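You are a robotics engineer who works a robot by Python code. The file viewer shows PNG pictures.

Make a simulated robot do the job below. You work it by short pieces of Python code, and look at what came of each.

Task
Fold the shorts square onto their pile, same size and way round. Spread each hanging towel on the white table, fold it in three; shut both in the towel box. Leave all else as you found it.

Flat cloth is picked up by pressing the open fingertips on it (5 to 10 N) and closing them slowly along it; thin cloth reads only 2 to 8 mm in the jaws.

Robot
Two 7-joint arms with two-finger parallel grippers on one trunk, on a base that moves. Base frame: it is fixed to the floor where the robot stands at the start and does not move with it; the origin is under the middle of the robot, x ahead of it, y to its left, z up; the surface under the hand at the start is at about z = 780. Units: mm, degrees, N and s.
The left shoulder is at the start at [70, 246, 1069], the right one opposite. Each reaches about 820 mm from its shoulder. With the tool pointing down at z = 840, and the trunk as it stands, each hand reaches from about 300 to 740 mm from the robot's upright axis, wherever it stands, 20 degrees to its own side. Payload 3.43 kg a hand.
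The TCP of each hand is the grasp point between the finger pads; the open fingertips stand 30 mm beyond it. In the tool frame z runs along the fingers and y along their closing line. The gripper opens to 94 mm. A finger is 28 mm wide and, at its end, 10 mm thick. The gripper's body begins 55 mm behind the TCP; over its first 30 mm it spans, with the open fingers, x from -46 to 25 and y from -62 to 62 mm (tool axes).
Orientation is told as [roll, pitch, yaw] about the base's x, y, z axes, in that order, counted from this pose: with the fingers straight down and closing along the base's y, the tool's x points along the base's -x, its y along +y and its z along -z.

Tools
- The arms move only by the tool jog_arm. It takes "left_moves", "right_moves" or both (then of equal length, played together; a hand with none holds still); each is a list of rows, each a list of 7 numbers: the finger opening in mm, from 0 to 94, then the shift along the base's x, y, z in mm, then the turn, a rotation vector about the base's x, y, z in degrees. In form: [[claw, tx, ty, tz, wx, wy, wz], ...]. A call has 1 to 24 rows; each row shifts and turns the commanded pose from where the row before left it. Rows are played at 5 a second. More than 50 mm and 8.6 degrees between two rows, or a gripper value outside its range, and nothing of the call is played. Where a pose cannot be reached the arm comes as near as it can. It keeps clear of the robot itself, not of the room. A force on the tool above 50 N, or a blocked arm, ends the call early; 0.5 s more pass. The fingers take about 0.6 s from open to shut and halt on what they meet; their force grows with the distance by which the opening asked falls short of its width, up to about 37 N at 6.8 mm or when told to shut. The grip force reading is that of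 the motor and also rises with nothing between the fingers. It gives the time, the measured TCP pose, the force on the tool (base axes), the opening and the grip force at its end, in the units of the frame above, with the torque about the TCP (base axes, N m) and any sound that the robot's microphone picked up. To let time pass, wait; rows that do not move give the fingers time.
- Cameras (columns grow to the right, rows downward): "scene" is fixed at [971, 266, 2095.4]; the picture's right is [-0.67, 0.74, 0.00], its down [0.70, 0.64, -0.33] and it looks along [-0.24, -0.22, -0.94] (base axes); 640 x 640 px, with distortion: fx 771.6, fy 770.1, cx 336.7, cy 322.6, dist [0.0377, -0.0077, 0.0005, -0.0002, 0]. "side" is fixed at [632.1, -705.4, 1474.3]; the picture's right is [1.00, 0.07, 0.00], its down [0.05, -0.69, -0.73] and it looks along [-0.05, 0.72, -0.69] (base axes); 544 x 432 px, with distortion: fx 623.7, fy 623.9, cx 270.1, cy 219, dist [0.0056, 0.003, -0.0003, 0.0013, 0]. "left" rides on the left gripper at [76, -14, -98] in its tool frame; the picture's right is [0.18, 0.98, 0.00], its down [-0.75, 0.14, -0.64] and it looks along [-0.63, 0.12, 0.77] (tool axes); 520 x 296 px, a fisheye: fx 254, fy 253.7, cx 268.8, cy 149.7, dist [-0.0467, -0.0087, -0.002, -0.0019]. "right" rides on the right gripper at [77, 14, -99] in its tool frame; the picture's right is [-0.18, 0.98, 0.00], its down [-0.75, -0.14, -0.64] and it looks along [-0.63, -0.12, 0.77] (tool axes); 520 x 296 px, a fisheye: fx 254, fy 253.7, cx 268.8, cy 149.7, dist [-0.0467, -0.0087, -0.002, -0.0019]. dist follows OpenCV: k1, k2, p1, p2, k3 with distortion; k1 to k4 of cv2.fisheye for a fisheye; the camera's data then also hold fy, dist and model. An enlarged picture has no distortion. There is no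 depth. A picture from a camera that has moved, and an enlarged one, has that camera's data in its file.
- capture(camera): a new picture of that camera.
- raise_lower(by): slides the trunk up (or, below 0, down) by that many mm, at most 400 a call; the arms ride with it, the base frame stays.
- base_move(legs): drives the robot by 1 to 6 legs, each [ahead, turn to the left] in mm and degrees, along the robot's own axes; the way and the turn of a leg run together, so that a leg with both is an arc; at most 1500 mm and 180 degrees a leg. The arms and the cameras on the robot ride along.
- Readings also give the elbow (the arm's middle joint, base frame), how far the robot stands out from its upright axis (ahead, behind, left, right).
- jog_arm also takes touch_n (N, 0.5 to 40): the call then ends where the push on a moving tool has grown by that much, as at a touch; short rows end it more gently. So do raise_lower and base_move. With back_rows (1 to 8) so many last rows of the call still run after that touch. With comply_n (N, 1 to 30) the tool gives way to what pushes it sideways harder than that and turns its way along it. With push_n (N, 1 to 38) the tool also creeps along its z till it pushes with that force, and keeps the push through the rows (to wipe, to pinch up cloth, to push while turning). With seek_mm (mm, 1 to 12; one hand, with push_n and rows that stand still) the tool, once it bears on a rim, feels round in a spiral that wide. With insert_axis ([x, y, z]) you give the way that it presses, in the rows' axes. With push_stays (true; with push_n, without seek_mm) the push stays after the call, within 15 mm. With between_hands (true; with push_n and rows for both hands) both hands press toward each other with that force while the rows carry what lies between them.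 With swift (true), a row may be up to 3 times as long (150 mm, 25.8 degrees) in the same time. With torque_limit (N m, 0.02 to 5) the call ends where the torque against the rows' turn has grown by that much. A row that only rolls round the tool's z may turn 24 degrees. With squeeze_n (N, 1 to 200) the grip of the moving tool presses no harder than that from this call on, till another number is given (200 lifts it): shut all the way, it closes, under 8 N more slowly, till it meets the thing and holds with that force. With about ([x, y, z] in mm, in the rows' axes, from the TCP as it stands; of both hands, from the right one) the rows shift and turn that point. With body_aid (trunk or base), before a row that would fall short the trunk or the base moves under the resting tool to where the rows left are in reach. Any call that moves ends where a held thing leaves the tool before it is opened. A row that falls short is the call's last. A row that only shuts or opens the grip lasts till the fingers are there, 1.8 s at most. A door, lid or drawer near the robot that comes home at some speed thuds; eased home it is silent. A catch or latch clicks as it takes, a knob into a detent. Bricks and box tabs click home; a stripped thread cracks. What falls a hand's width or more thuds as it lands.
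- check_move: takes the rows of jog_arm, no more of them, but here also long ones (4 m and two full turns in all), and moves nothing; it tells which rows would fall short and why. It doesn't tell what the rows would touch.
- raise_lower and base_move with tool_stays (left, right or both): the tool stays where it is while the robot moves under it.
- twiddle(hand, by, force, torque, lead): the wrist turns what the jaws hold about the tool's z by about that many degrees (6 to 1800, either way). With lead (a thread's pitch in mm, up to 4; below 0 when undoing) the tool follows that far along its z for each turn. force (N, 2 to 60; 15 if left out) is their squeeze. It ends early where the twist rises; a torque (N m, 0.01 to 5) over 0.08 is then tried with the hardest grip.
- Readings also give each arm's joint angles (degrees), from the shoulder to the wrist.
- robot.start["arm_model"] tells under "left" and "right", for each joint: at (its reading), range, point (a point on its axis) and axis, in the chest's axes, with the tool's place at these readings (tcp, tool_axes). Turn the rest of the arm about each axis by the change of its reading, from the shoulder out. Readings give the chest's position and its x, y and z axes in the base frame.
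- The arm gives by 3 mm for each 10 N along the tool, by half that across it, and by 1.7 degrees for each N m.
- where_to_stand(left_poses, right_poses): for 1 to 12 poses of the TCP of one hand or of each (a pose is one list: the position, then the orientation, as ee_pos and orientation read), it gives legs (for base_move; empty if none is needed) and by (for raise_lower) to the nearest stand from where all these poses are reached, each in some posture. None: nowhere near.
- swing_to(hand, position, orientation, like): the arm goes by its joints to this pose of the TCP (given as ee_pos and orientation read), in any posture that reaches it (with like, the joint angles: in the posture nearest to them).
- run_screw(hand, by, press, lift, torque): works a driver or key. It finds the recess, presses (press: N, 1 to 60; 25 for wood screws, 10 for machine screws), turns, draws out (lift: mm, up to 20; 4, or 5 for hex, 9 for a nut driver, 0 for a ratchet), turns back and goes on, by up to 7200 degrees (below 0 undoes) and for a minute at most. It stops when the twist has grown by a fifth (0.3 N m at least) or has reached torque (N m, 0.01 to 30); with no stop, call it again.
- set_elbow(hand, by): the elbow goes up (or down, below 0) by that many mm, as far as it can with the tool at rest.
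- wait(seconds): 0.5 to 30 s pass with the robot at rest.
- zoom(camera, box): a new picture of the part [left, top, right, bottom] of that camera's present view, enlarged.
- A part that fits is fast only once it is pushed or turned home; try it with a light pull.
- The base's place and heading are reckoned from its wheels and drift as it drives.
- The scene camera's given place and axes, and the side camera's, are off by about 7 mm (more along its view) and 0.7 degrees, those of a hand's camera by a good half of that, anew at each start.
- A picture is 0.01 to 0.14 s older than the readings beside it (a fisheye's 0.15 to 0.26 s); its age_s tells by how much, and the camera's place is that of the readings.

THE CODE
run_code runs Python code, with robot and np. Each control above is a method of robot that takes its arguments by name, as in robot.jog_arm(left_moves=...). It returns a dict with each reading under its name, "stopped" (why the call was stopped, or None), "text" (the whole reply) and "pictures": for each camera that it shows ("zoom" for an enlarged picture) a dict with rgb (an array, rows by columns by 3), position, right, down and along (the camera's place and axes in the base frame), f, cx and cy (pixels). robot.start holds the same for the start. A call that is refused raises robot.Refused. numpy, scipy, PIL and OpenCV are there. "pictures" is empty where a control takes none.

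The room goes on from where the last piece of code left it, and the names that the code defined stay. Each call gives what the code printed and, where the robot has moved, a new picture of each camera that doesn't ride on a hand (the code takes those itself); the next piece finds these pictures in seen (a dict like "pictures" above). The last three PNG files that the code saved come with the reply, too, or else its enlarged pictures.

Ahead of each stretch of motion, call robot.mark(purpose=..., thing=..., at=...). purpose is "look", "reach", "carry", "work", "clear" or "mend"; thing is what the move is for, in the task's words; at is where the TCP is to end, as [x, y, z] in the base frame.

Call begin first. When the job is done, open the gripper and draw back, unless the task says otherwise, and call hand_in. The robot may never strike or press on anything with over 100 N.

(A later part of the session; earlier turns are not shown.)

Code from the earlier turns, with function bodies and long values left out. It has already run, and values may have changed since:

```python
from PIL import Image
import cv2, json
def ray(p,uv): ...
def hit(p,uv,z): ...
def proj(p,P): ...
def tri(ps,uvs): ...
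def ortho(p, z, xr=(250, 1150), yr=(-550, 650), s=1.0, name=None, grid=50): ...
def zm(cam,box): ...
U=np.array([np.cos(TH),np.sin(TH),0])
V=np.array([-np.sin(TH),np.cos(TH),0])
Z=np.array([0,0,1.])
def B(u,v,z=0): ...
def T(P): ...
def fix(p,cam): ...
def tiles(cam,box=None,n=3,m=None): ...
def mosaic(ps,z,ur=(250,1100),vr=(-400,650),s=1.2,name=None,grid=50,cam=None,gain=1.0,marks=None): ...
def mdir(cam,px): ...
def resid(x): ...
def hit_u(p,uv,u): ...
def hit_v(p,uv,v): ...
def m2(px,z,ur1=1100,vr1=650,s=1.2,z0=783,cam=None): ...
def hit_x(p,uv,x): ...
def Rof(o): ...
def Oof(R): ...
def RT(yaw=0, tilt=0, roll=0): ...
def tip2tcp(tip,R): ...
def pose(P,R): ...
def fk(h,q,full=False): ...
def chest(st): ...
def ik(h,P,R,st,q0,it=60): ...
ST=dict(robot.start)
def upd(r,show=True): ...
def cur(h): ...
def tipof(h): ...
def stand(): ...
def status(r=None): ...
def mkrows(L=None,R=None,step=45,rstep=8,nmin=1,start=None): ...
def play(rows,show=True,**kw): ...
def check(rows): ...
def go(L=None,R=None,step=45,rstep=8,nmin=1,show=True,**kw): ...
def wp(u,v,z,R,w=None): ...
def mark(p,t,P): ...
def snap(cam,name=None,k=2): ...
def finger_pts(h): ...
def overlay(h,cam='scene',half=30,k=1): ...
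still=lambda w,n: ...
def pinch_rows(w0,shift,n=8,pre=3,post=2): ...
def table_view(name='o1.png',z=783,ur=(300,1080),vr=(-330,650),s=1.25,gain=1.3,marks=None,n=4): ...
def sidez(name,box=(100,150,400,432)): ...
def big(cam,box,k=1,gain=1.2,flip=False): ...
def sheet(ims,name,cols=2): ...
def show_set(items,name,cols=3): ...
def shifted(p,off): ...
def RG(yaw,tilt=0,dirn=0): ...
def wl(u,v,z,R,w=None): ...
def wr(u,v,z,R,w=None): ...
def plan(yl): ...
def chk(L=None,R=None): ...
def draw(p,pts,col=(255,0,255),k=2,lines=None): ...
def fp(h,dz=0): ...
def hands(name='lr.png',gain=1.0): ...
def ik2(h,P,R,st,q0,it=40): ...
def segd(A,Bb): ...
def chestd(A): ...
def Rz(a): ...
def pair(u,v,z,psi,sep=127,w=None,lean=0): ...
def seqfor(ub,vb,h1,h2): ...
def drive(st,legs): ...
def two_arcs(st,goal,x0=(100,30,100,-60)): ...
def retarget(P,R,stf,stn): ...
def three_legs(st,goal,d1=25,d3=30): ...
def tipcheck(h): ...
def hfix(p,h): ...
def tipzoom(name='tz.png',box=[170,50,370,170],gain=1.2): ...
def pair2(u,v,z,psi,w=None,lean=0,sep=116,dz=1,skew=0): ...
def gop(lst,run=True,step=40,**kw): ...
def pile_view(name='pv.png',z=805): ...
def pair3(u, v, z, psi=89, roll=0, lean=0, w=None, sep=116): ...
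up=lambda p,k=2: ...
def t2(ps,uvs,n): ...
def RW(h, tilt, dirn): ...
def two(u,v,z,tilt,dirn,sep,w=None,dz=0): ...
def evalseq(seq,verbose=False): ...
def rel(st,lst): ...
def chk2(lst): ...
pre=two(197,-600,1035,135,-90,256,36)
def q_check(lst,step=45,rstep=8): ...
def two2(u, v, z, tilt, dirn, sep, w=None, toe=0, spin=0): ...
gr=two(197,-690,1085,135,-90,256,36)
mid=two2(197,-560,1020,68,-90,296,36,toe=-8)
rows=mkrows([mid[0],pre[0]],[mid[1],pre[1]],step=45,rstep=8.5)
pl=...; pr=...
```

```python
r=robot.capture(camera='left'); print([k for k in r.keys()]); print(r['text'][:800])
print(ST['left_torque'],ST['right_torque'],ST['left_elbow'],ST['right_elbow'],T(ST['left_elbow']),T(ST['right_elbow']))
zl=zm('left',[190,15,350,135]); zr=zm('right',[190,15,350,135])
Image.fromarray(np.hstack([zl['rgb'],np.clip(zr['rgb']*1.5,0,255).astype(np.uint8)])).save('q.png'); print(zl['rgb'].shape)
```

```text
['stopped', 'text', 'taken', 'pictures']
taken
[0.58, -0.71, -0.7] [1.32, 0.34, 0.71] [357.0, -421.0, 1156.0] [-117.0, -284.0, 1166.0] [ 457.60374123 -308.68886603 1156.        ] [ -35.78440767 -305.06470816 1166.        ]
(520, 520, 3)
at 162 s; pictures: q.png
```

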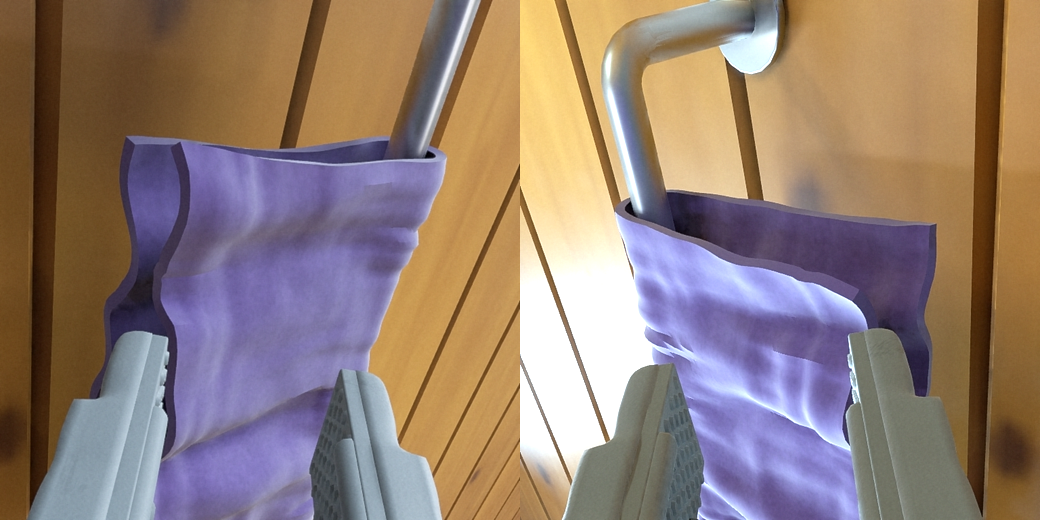

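```python
def htiles(h,box=(130,0,410,210),nx=4,ny=3):
    out=[];w=(box[2]-box[0])/nx;hh=(box[3]-box[1])/ny
    for i in range(nx):
        for j in range(ny):
            x0=max(0,box[0]+i*w-8);y0=max(0,box[1]+j*hh-8)
            out.append(hfix(zm(h,[x0,y0,x0+w+16,y0+hh+16]),h))
    return out
def wallview(ps,v,ur,zr,s=2.5,gain=1.3,grid=20):
    us=ur[1]-np.arange(int((ur[1]-ur[0])*s))/s; zs=zr[1]-np.arange(int((zr[1]-zr[0])*s))/s
    Uu,Zz=np.meshgrid(us,zs); P=Uu.reshape(-1,1)*U+v*V+Zz.reshape(-1,1)*Z
    im=np.zeros(Uu.shape+(3,),np.uint8);best=np.zeros(Uu.shape)
    for p in ps:
        uv=proj(p,P).reshape(Uu.shape+(2,)).astype(np.float32); h,w=p['rgb'].shape[:2]
        d=np.minimum(np.minimum(uv[...,0],w-1-uv[...,0]),np.minimum(uv[...,1],h-1-uv[...,1]))
        d[((P-p['position'])@p['along']).reshape(Uu.shape)<=0]=-1
        t=cv2.remap(p['rgb'],uv[...,0],uv[...,1],cv2.INTER_CUBIC); k=d>best; im[k]=t[k]; best[k]=d[k]
    im=np.clip(im*float(gain),0,255).astype(np.uint8); ov=im.copy()
    gu=range(int(np.ceil(ur[0]/grid))*grid,int(ur[1]),grid); gz=range(int(np.ceil(zr[0]/grid))*grid,int(zr[1]),grid)
    for x in gu: c=int(round((ur[1]-x)*s)); cv2.line(ov,(c,0),(c,im.shape[0]),(0,255,255),1)
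    for z in gz: r=int(round((zr[1]-z)*s)); cv2.line(ov,(0,r),(im.shape[1],r),(0,255,255),1)
    im=cv2.addWeighted(ov,0.2,im,0.8,0)
    for x in gu: cv2.putText(im,str(x),(int((ur[1]-x)*s)+2,12),0,0.35,(255,255,255),1)
    for z in gz: cv2.putText(im,str(z),(2,int((zr[1]-z)*s)-2),0,0.35,(255,255,255),1)
    return im
tL1=htiles('left');tR1=htiles('right')
Image.fromarray(np.vstack([wallview(tL1,-680,(0,420),(1020,1240)),wallview(tR1,-680,(0,420),(1020,1240),gain=1.8)])).save('m.png')
plf=hfix(pl,'left');prf=hfix(pr,'right')
f=lambda x,y:(519-(x-0.5)/2,295-(y-0.5)/2)
X,e=tri([plf,prf],[f(676,337),f(337,915-592)]); print('knot',T(X),e)
print(T(plf['position']),T(prf['position']))
```

```text
knot [ 201.69543837 -764.85658796 1069.2       ] [3.8, 3.8]
[ 406.27793236 -516.22513177  932.5706599 ] [ -12.68596318 -518.29362898  933.59000558]
at 162 s; pictures: m.png
```

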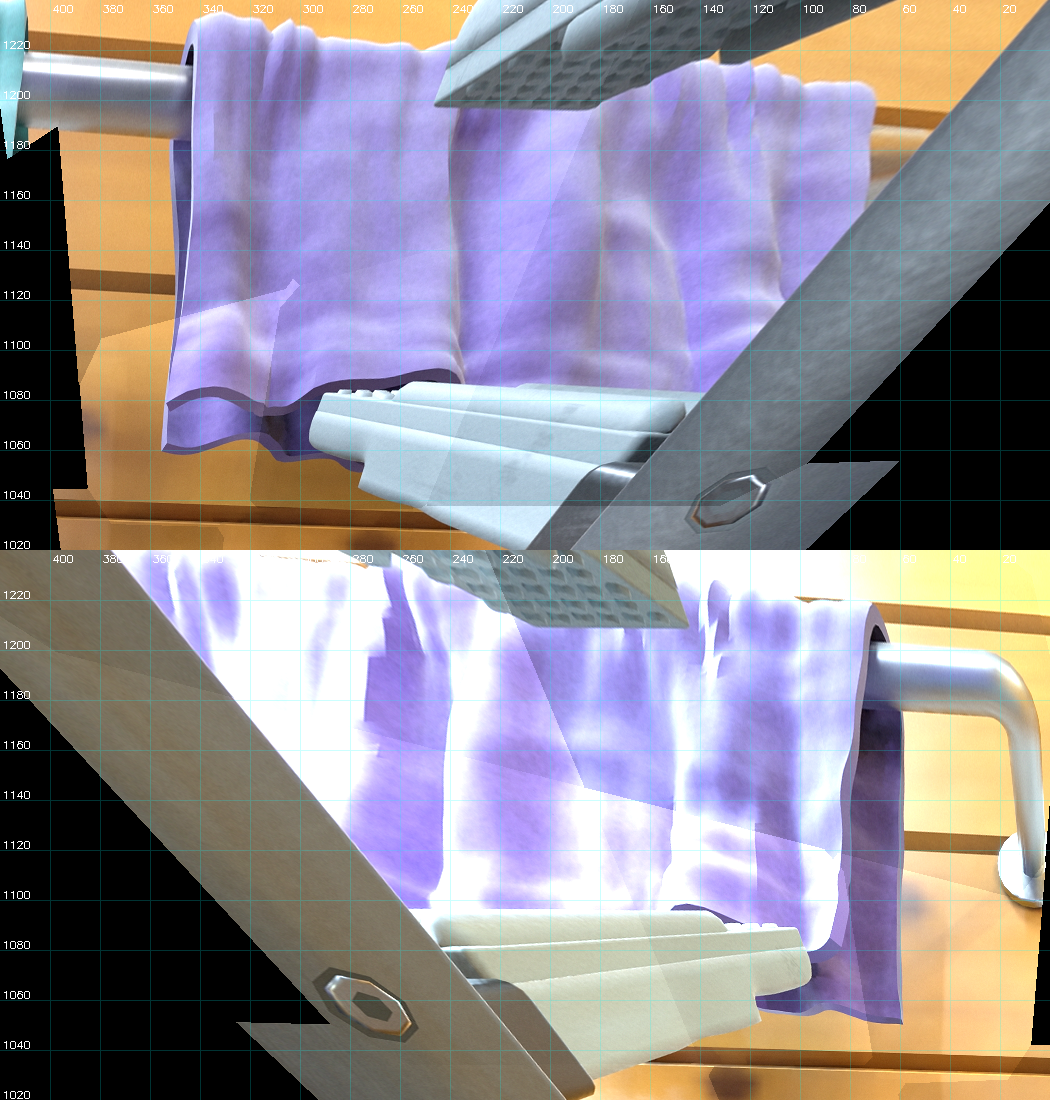

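```python
def an(a,n): return (n-a)*np.sqrt(.5),(n+a)*np.sqrt(.5)
def toan(P):
    t=T(P); return np.array([t[...,0],(t[...,2]-t[...,1])*np.sqrt(.5),(t[...,2]+t[...,1])*np.sqrt(.5)]).round(1)
L=wp(336,*an(1220,294),RW('left',135,-90),36); R_=wp(100,*an(1220,292),RW('right',135,-90),36)
mark('reach','lilac hanging towel',L[0])
r=gop([(L,R_)],step=30)
tL2=htiles('left');tR2=htiles('right')
zl2=hfix(zm('left',[190,15,350,155]),'left'); zr2=hfix(zm('right',[190,15,350,155]),'right')
Image.fromarray(np.hstack([zl2['rgb'],zr2['rgb']])).resize((1560,780),Image.LANCZOS).save('q.png')
Image.fromarray(np.vstack([wallview(tL2,-680,(0,420),(1020,1240),gain=1.1),wallview(tR2,-680,(0,420),(1020,1240),gain=1.1)])).save('m2.png')
```

```text
3 rows: every row is in reach
l tip [ 336.3 -655.5 1070.9] o [134.8   0.2 180.1] w 36.3 g 0.1 F [5.8 3.4 6. ] q [  80   -7   16   50 -141 -131  120]
r tip [ 100.3 -656.7 1068.6] o [-1.349e+02 -1.000e-01  2.000e-01] w 36.5 g 0.1 F [-8.1  4.3  7.9] q [  80   -7   12   48 -140 -130  123]
stand (np.float64(230.2), np.float64(37.7), np.float64(-90.8), 1254.9) t 163.1 []
at 163 s; pictures: scene, side, q.png, m2.png
```

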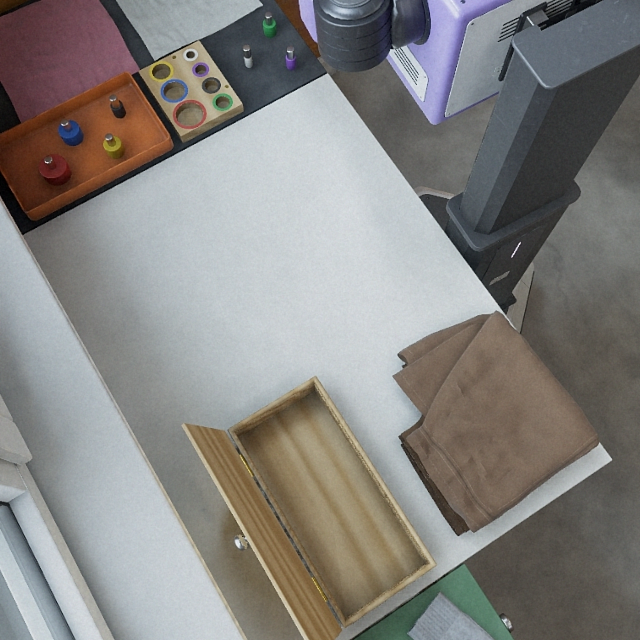

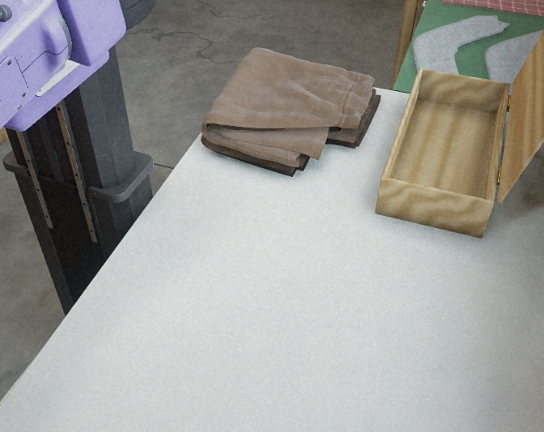

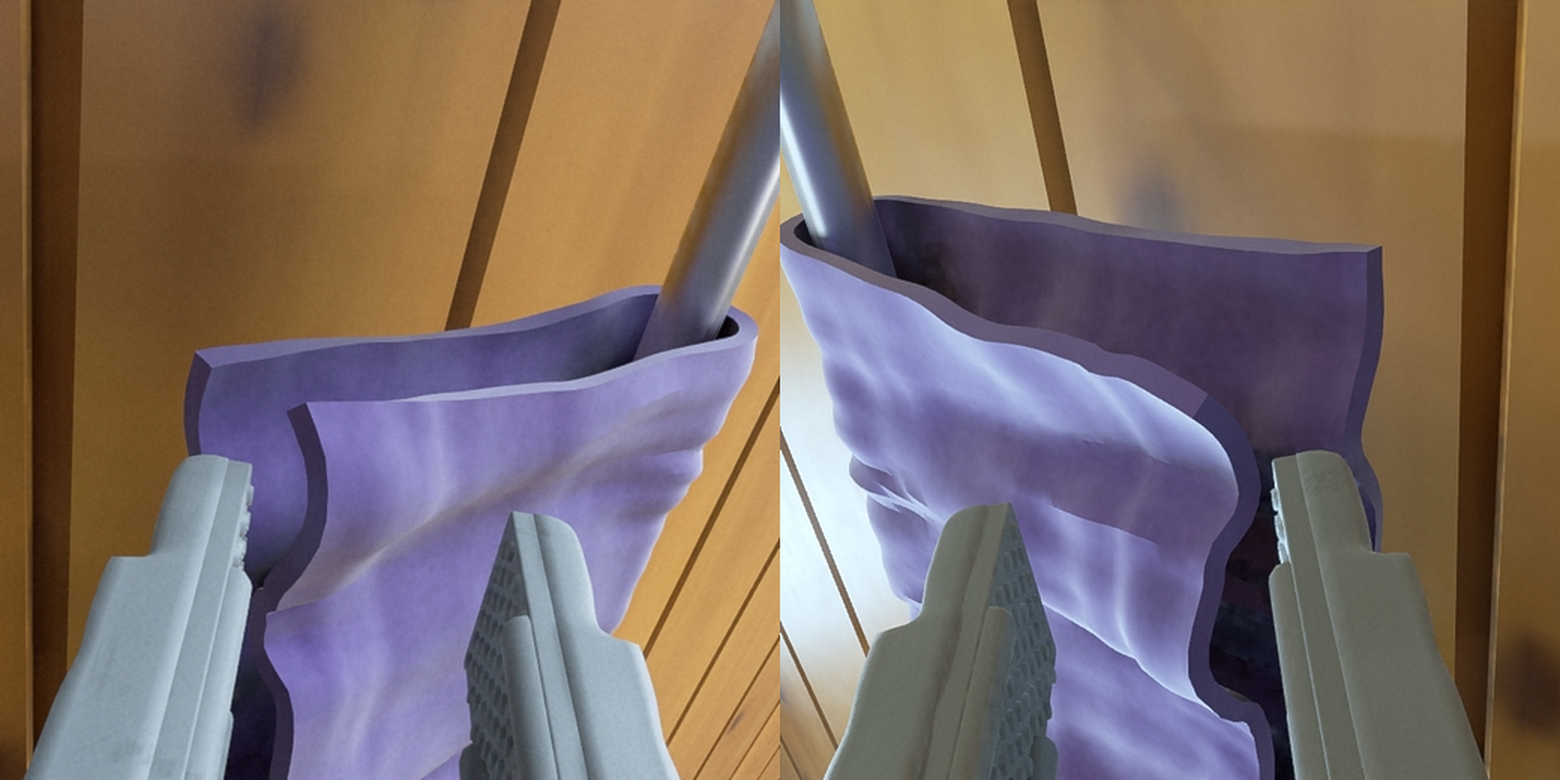

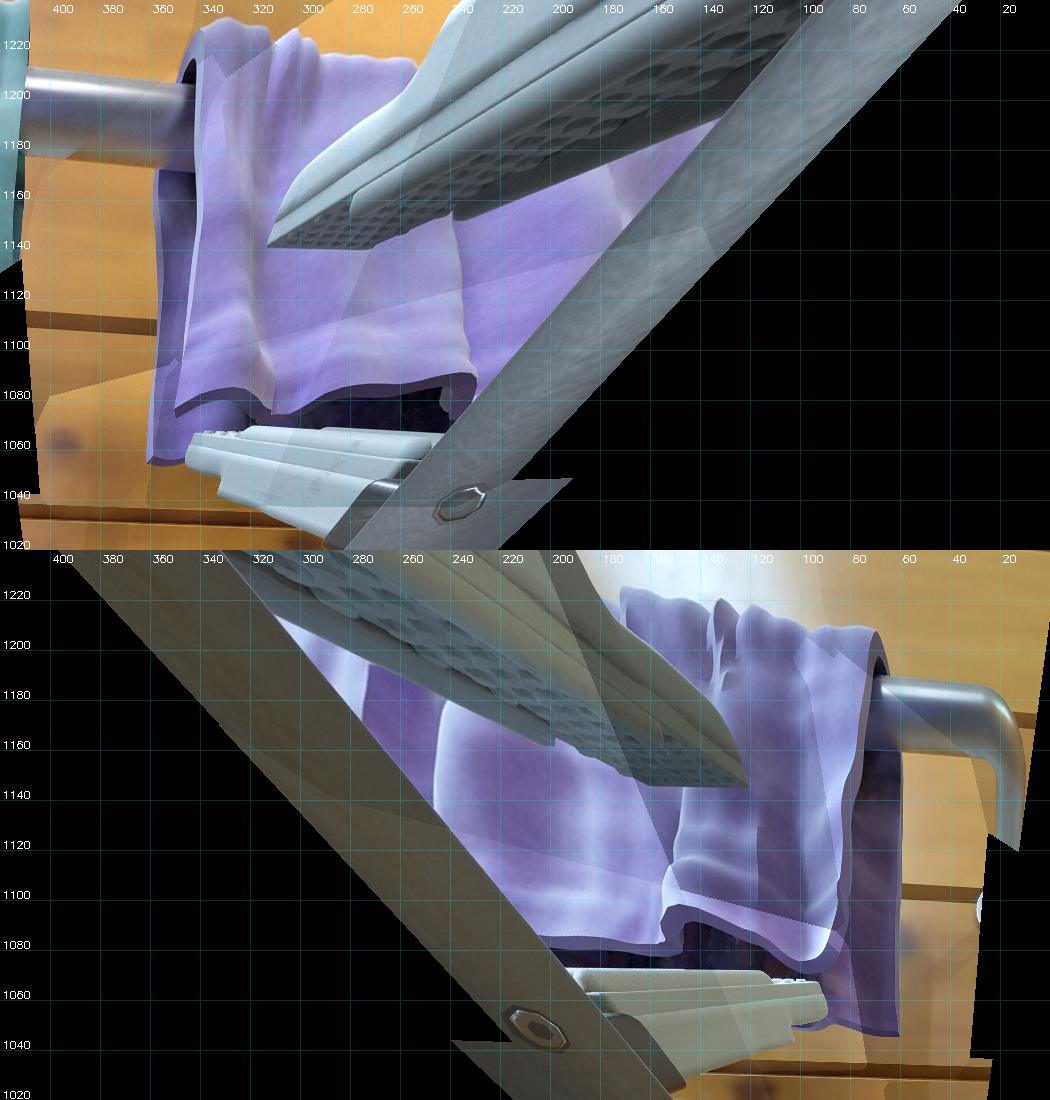

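```python
zl1=hfix(zl,'left');zr1=hfix(zr,'right')
for nm,ps_,uv in [('L front outer',[zl1,zl2],[(182,143),(307/1.5,403/1.5)]),('L front inner',[zl1,zl2],[(171,145),(287/1.5,412/1.5)]),('L back',[zl1,zl2],[(133,143),(210/1.5,365/1.5)]),('L back2',[zl1,zl2],[(126,136),(195/1.5,351/1.5)]),
   ('R front outer',[zr1,zr2],[(333,298),(412/1.5,417/1.5)]),('R front inner',[zr1,zr2],[(338,288),(425/1.5,398/1.5)]),('R back',[zr1,zr2],[(416,224),(602/1.5,246/1.5)])]:
    X,e=tri(ps_,uv); print(nm,T(X).round(1),toan(X),e)
for h,z_,uv in (('left',zl2,[(252,463),(514,513)]),('right',zr2,[(492,459),(228,503)])):
    P,R=cur(h); print(h,'tip',toan(P+30*R[:,2]))
    for s in (1,-1): print(proj(z_,P+R@np.array([10,s*18,30.]))*1.5,proj(z_,P+R@np.array([14,s*18,30.]))*1.5)
    print(uv)
```

```text
L front outer [ 356.3 -670.3 1069.2] [ 356.3 1230.   282.1] [1.5, 1.5]
L front inner [ 356.3 -669.2 1064.5] [ 356.3 1225.9  279.5] [1.5, 1.5]
L back [ 346.9 -702.  1077.7] [ 346.9 1258.5  265.6] [1.6, 1.6]
L back2 [ 348.1 -704.9 1077. ] [ 348.1 1260.   263.1] [1.8, 1.8]
R front outer [  92.6 -687.  1091.1] [  92.6 1257.3  285.8] [1.0, 1.0]
R front inner [  93.1 -694.5 1095.2] [  93.1 1265.5  283.3] [1.2, 1.2]
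R back [  87.5 -746.3 1096.6] [  87.5 1303.1  247.7] [1.6, 1.6]
left tip [ 336.3 1220.8  293.7]
[511.3177962  531.24026553] [518.7712863  506.66235623]
[258.87611457 489.26274506] [262.05915129 463.21562175]
[(252, 463), (514, 513)]
right tip [ 100.3 1220.   291.2]
[504.74492252 494.70359041] [501.44115401 468.51052021]
[250.69310344 536.95982941] [243.08691865 512.25922383]
[(492, 459), (228, 503)]
at 163 s; pictures: none, as the robot has not moved
```

```python
a=np.hstack([wallview(tL1,-765,(260,440),(1020,1200),s=3,gain=1.1),wallview(tL2,-765,(260,440),(1020,1200),s=3,gain=1.1)])
b=np.hstack([wallview(tR1,-765,(-10,170),(1050,1230),s=3,gain=1.1),wallview(tR2,-765,(-10,170),(1050,1230),s=3,gain=1.1)])
Image.fromarray(np.vstack([a,b])).save('m.png')
for p in (zl1,zl2,zr1,zr2): print(T(p['position']).round(1),T(p['along']).round(4),T(p['right']).round(4),p['f'])
```

```text
[ 406.3 -516.2  932.6] [-0.6302 -0.4602  0.6255] [0.1822 0.6955 0.6952] 699.0
[ 418.7 -572.6  969.7] [-0.6343 -0.4623  0.6196] [0.1796 0.6916 0.6997] 699.0
[ -12.7 -518.3  933.6] [ 0.6287 -0.4612  0.6261] [ 0.182  -0.6955 -0.6951] 699.0
[  18.6 -575.7  967.1] [ 0.6304 -0.4587  0.6262] [ 0.1879 -0.6927 -0.6964] 699.0
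at 163 s; pictures: m.png
```

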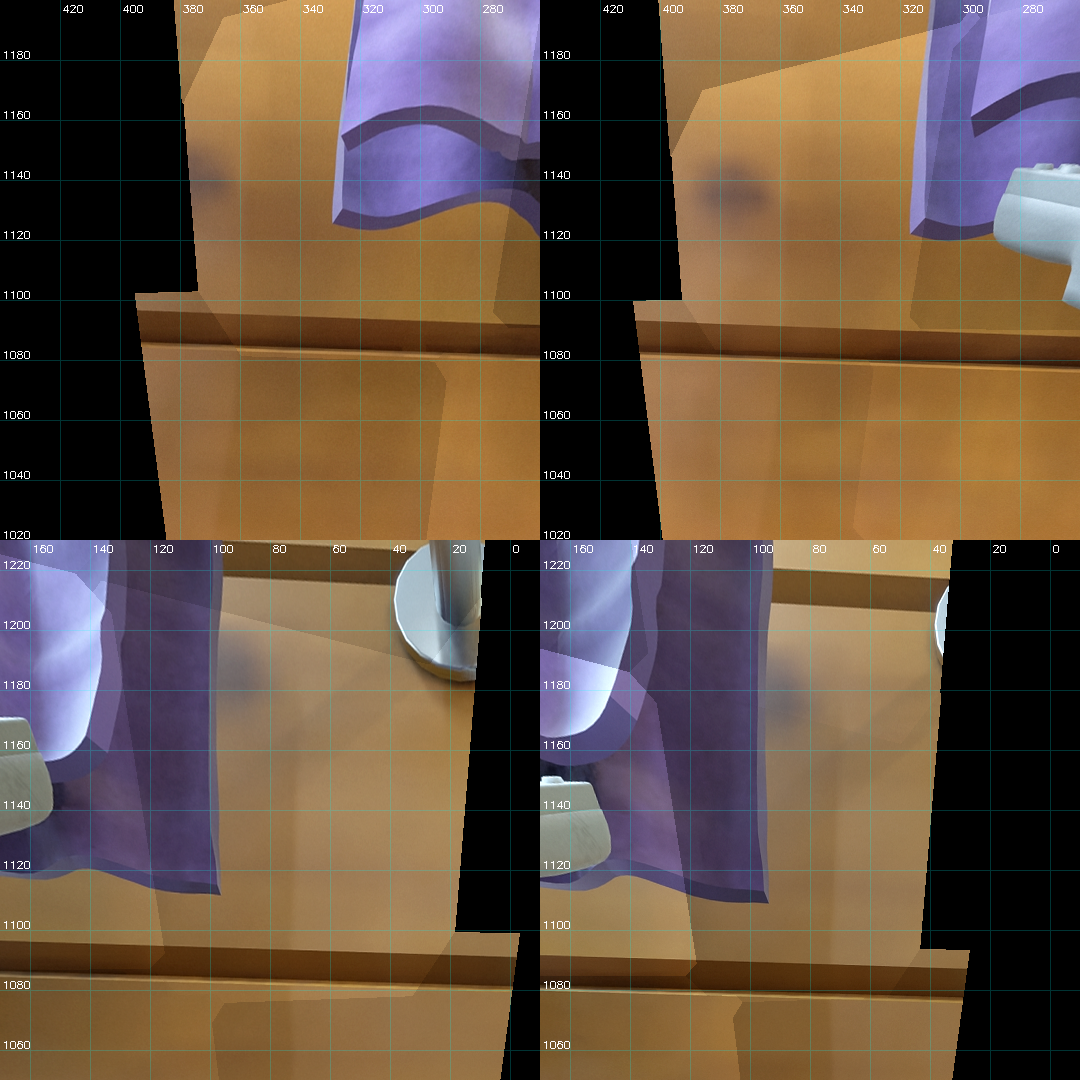

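```python
L=wp(340,*an(1249,294),RW('left',135,-90),36); R_=wp(97,*an(1258,288),RW('right',135,-90),36)
mark('reach','lilac hanging towel',L[0])
r=gop([(L,R_)],step=14)
def tipq(name='q.png',box=[190,25,350,165]):
    a=hfix(zm('left',box),'left'); b=hfix(zm('right',box),'right')
    Image.fromarray(np.hstack([a['rgb'],b['rgb']])).resize((1560,780),Image.LANCZOS).save(name); return a,b
zl3,zr3=tipq()
```

```text
3 rows: every row is in reach
l tip [ 340.4 -675.6 1091.1] o [ 1.352e+02 -1.000e-01  1.801e+02] w 36.3 g 0.0 F [5.3 3.3 5.4] q [  82   -8   13   47 -141 -125  119]
r tip [  97.  -685.9 1093. ] o [-135.     0.     0.2] w 36.5 g 0.1 F [-8.   3.8  7.8] q [  80   -9    8   42 -142 -120  119]
stand (np.float64(230.5), np.float64(37.6), np.float64(-90.8), 1254.9) t 164.3 []
at 164 s; pictures: scene, side, q.png
```

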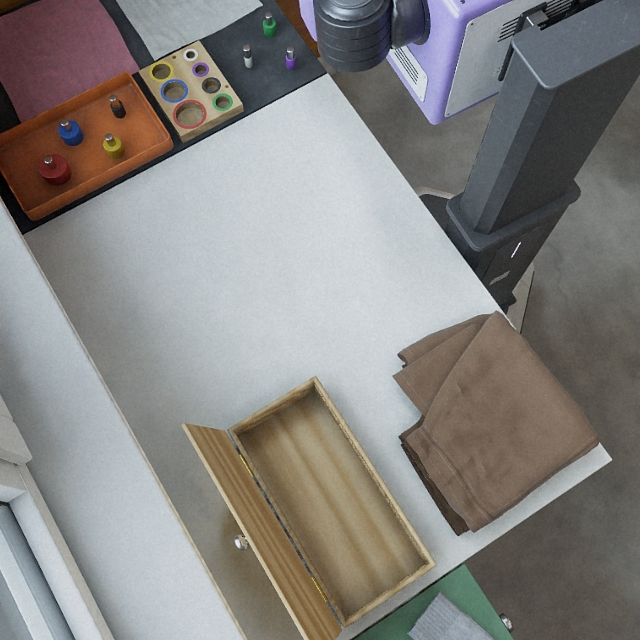

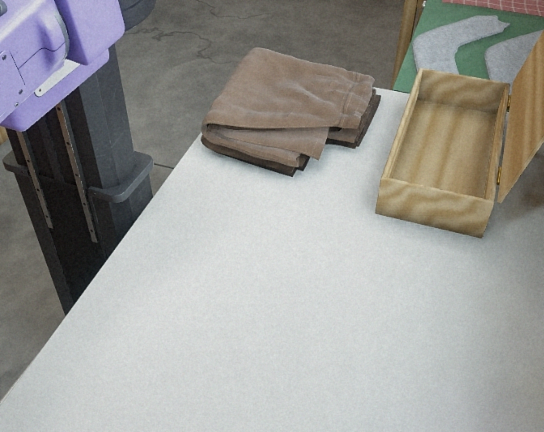

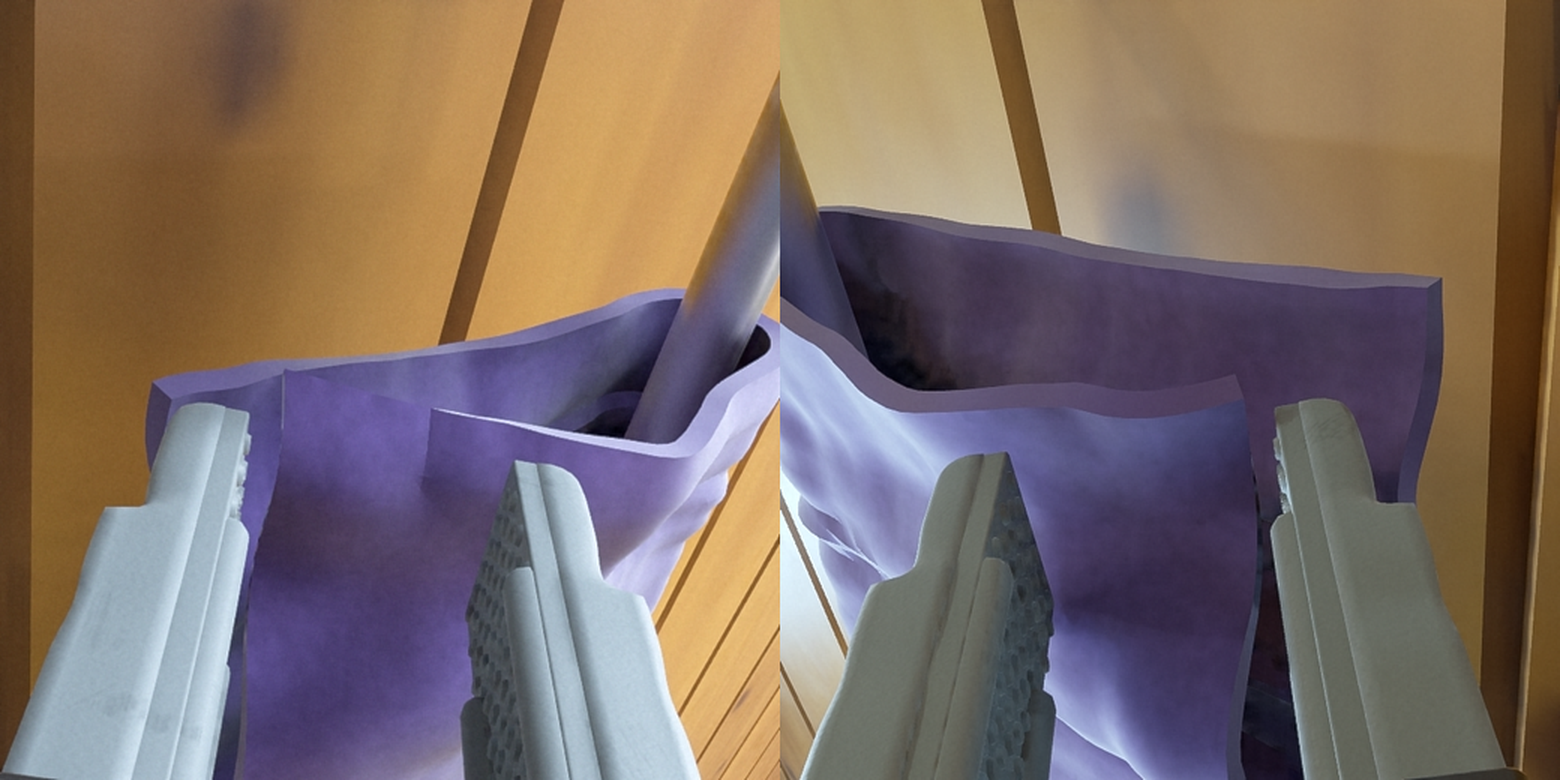

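```python
def lowtip(h,u,v,z,w,tilt=135,dirn=-90):
    # waypoint given by the inner tip edge of the lower finger
    R=RW(h,tilt,dirn); n=R[:,1]*np.sign(R[2,1]); tip=B(u,v,z)+n*w/2
    return (tip2tcp(tip,R),R,w)
L=lowtip('left',340,-687,1058,40); R_=lowtip('right',97,-696,1060,42)
mark('mend','lilac hanging towel',L[0])
r=gop([(L,R_)],step=10)
zl4,zr4=tipq(box=[190,10,350,150])
```

```text
2 rows: every row is in reach
l tip [ 339.9 -672.4 1072.2] o [135.2   0.  179.6] w 40.3 g 0.0 F [5.4 3.2 6.2] q [  78   -8   12   42 -142 -124  119]
r tip [  97.6 -680.8 1075.3] o [-135.     0.    -0.3] w 42.4 g 0.0 F [-8.1  3.6  8.4] q [  76  -10    8   38 -142 -119  119]
stand (np.float64(230.5), np.float64(37.7), np.float64(-90.8), 1254.9) t 165.4 []
at 165 s; pictures: scene, side, q.png
```

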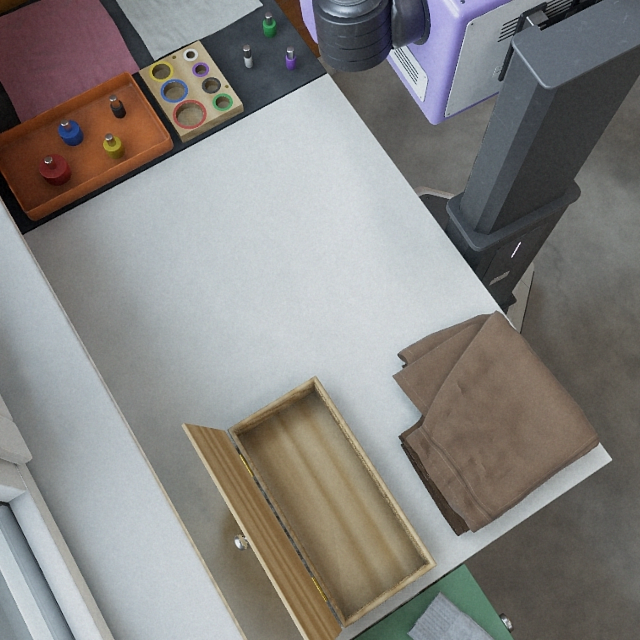

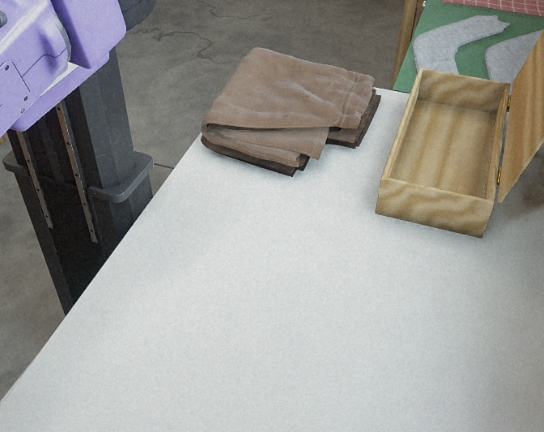

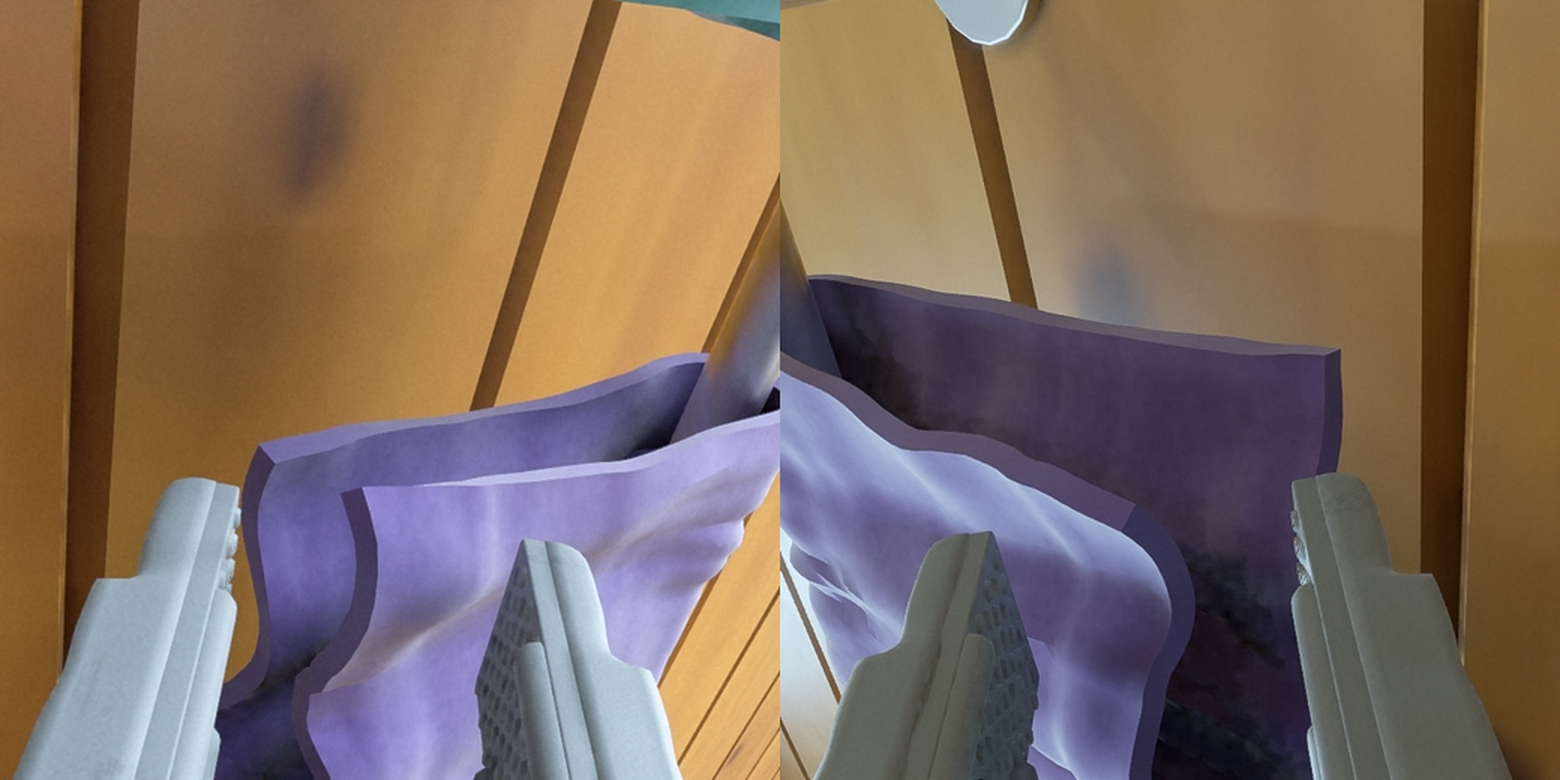

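```python
def tt(nm,ps_,uv):
    X,e=tri(ps_,[np.array(q)/1.5 for q in uv]); print(nm,T(X).round(1),toan(X),e); return X
tt('L front outer',[zl2,zl4],[(307,403),(363,488)]);tt('L front inner',[zl2,zl4],[(287,412),(341,493)]);tt('L back',[zl2,zl4],[(210,365),(274,461)]);tt('L back2',[zl2,zl4],[(195,351),(260,444)])
tt('L knot',[zl2,zl4],[(265,65),(311,130)])
tt('R front outer',[zr2,zr4],[(412,417),(341,529)]);tt('R front inner',[zr2,zr4],[(425,398),(355,504)]);tt('R back',[zr2,zr4],[(602,246),(561,349)]);tt('R back2',[zr2,zr4],[(589,252),(546,355)])
tt('R front outer 1-4',[zr1,zr4],[(333*1.5,298*1.5),(341,529)]);tt('R back 1-4',[zr1,zr4],[(416*1.5,224*1.5),(561,349)])
tt('L front outer 1-4',[zl1,zl4],[(182*1.5,143*1.5),(363,488)]);tt('L back 1-4',[zl1,zl4],[(133*1.5,143*1.5),(274,461)])
tt('L knot 3-4',[zl3,zl4],[(245,60),(311,130)])
for h in ('left','right'):
    P,R=cur(h); print(h,'tip',toan(P+30*R[:,2]))
```

```text
L front outer [ 338.7 -698.5 1095.5] [ 338.7 1268.6  280.7] [0.2, 0.2]
L front inner [ 333.4 -705.5 1097.7] [ 333.4 1275.   277.3] [0.3, 0.3]
L back [ 352.1 -693.4 1068.6] [ 352.1 1245.9  265.3] [0.1, 0.1]
L back2 [ 353.  -696.8 1068.4] [ 353.  1248.2  262.8] [0.3, 0.3]
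L knot [ 376.1 -767.8 1138.1] [ 376.1 1347.7  261.9] [0.4, 0.4]
R front outer [  95.2 -689.3 1093.9] [  95.2 1260.9  286.1] [0.2, 0.2]
R front inner [  95.2 -696.1 1097.5] [  95.2 1268.3  283.8] [0.5, 0.5]
R back [  85.6 -742.9 1091.4] [  85.6 1297.1  246.4] [0.9, 0.9]
R back2 [  85.9 -740.4 1092.6] [  85.9 1296.1  249. ] [0.8, 0.8]
R front outer 1-4 [  91.  -685.3 1089.3] [  91.  1254.9  285.6] [0.7, 0.7]
R back 1-4 [ 114.3 -802.6 1139. ] [ 114.3 1372.9  237.9] [0.6, 0.6]
L front outer 1-4 [ 352.1 -681.4 1078.6] [ 352.1 1244.5  280.8] [2.2, 2.2]
L back 1-4 [ 346.7 -701.3 1077.9] [ 346.7 1258.1  266.3] [1.2, 1.2]
L knot 3-4 [ 375.9 -767.6 1138.4] [ 375.9 1347.8  262.2] [0.6, 0.6]
left tip [ 339.9 1233.6  282.7]
right tip [  97.6 1241.7  279. ]
at 165 s; pictures: none, as the robot has not moved
```

```python
def lowan(h,u,a,n,w):
    v,z=an(a,n); return lowtip(h,u,v,z,w)
L0=lowan('left',340,1240,266,50); R0_=lowan('right',99,1249,260,50)
L=lowan('left',340,1263,267,52); R_=lowan('right',99,1276,261,52)
mark('reach','lilac hanging towel',L[0])
r=gop([(L0,R0_),(L,R_)],step=14)
zl5,zr5=tipq(box=[190,25,350,165])
```

```text
3 rows: every row is in reach
l tip [ 339.8 -685.9 1099.9] o [134.8   0.2 180.1] w 51.1 g 0.1 F [5.6 3.  5.8] q [  82   -9   11   45 -141 -122  117]
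r tip [  98.7 -699.3 1105.1] o [-135.     0.     0.2] w 50.4 g 0.0 F [-8.3  4.2  7.7] q [  80  -10    6   38 -142 -114  117]
stand (np.float64(230.5), np.float64(37.7), np.float64(-90.8), 1254.9) t 166.6 []
at 167 s; pictures: scene, side, q.png
```

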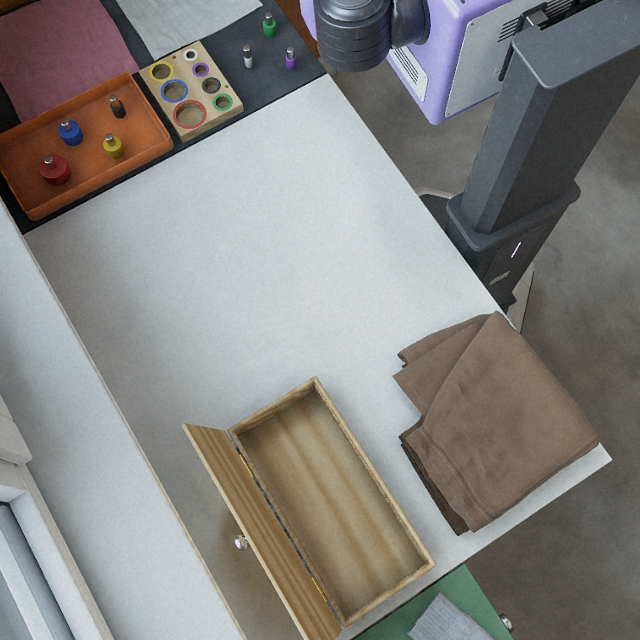

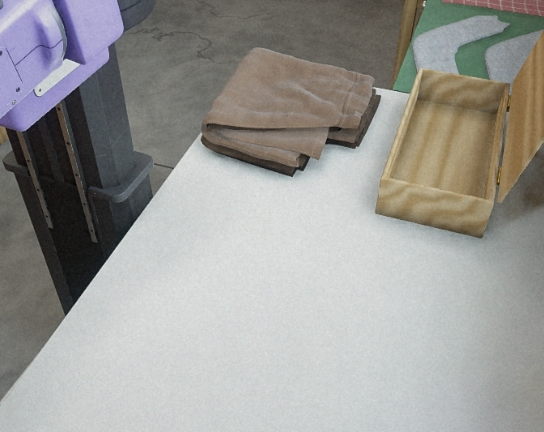

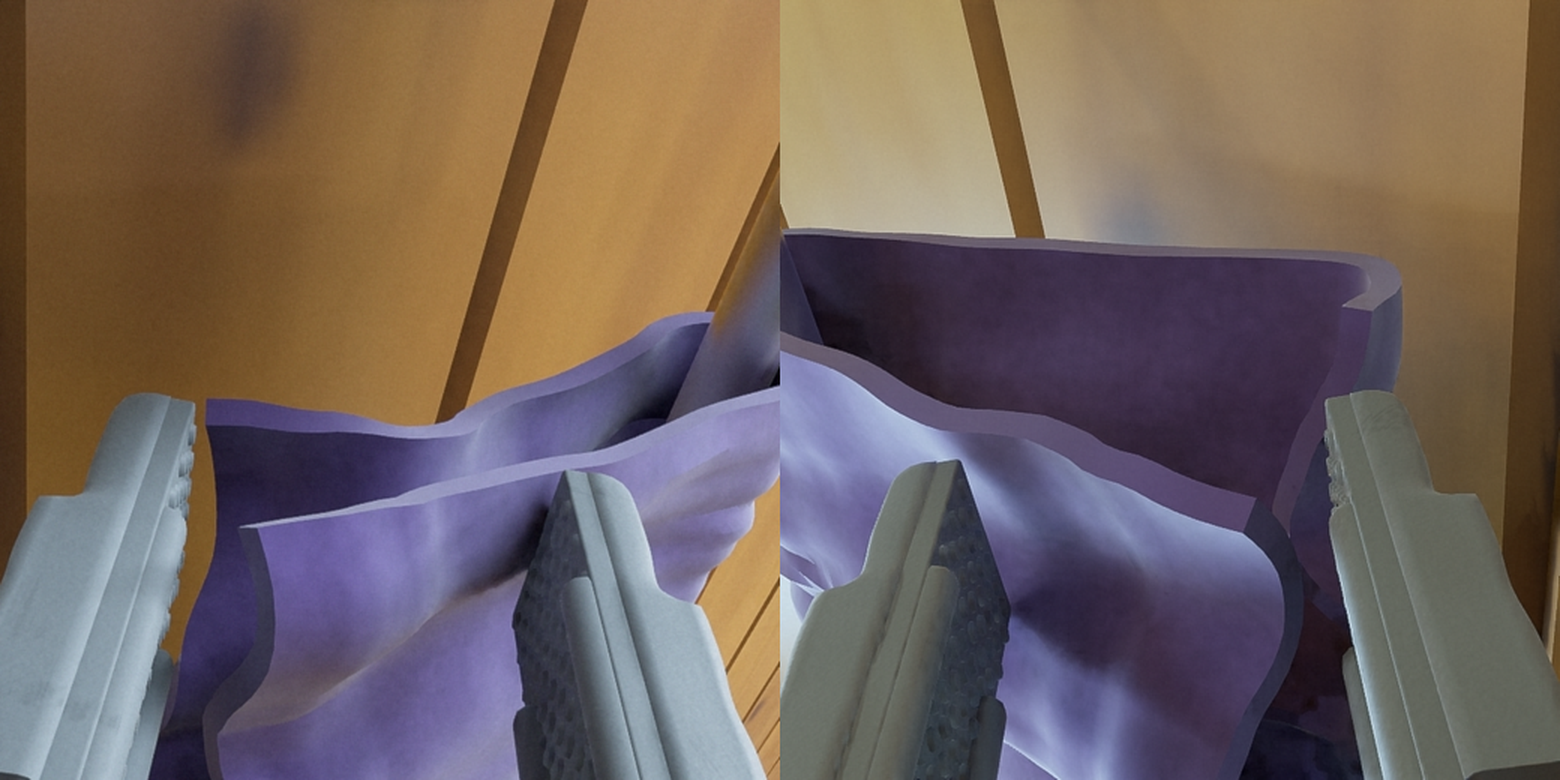

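```python
L0=lowan('left',340,1255,272,38); R0_=lowan('right',98,1265,268,38)
L=lowan('left',340,1253,284,0); R_=lowan('right',98,1262,281,0)
mark('reach','lilac hanging towel',L[0])
rows=mkrows([L0,L],[R0_,R_],step=5,nmin=3)
for h in rows: rows[h]+=still(0,2)
if 'every row' in check(rows): r=play(rows)
zl6,zr6=tipq(box=[190,15,350,155])
```

```text
8 rows: every row is in reach
l tip [ 339.9 -684.3 1088.6] o [ 1.353e+02 -1.000e-01  1.801e+02] w 8.0 g 5.6 F [5.6 3.3 9.3] q [  79   -9   10   41 -142 -121  117]
r tip [  97.7 -693.3 1091.3] o [-1.349e+02 -1.000e-01 -1.000e-01] w 3.0 g 34.2 F [-8.   4.1  8.2] q [  78  -10    6   36 -142 -115  117]
stand (np.float64(230.5), np.float64(38.2), np.float64(-90.8), 1254.9) t 168.4 []
at 168 s; pictures: scene, side, q.png
```

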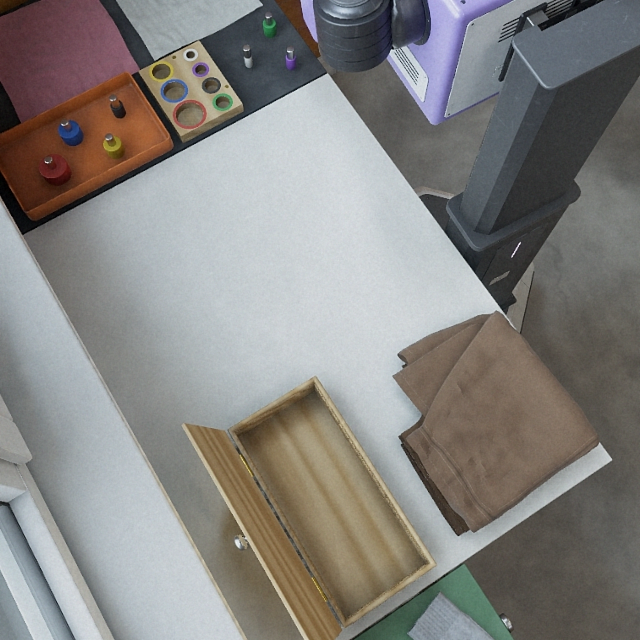

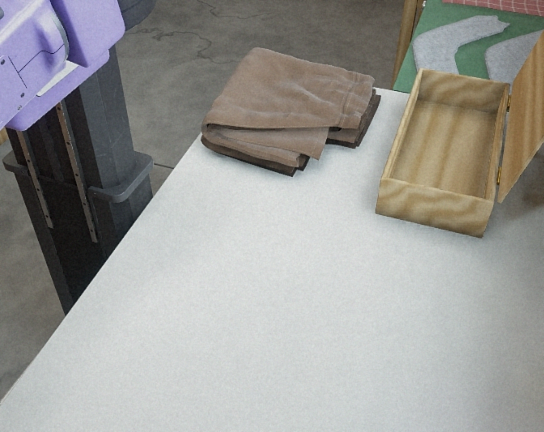

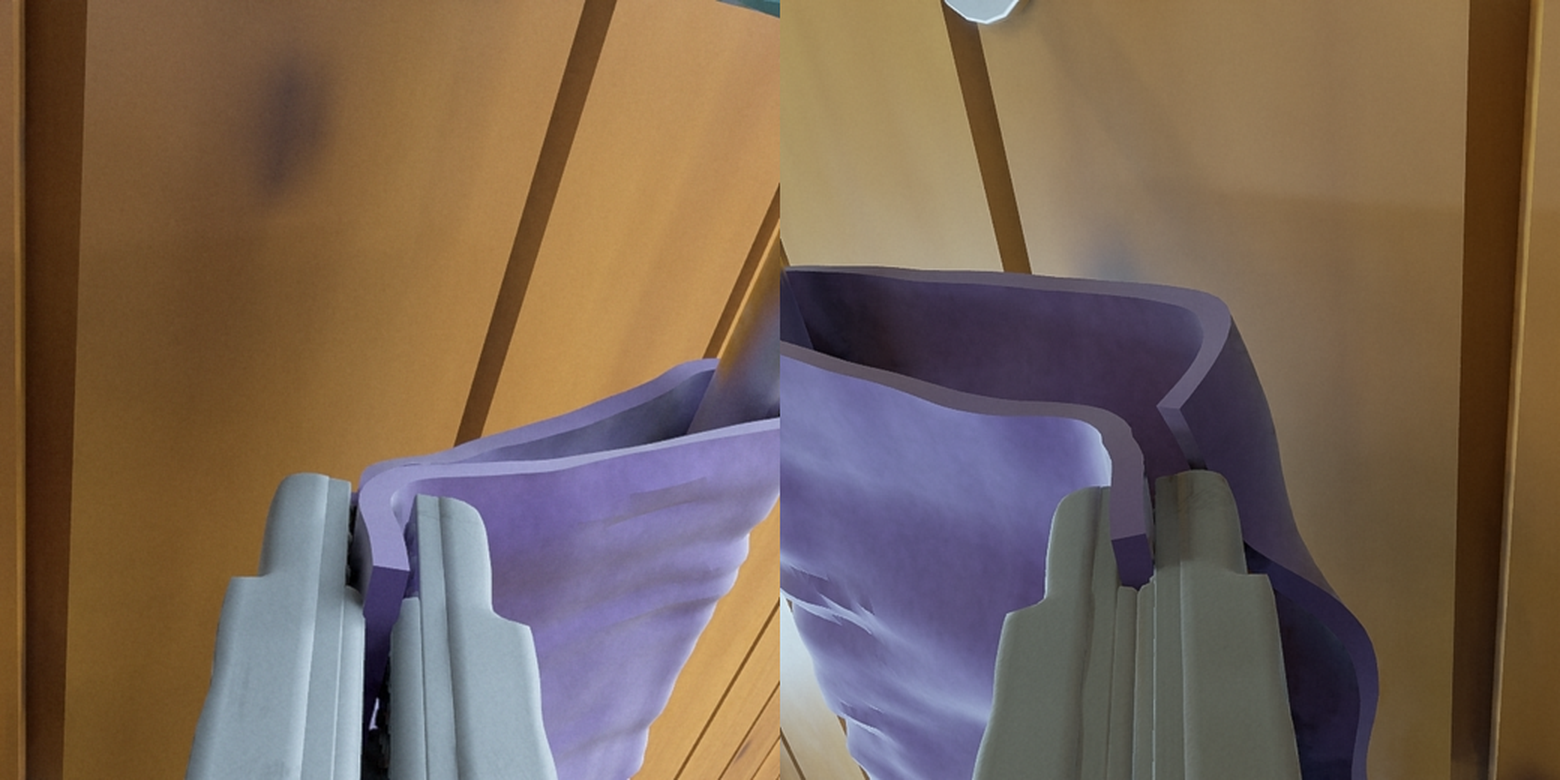

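```python
a=zm('left',[240,70,300,130]); b=zm('left',[170,40,370,240])
Image.fromarray(np.hstack([a['rgb'],b['rgb']])).resize((1560,780),Image.LANCZOS).save('q2.png')
pl,pr=hands(gain=1.15)
```

```text
at 169 s; pictures: q2.png, lr.png
```

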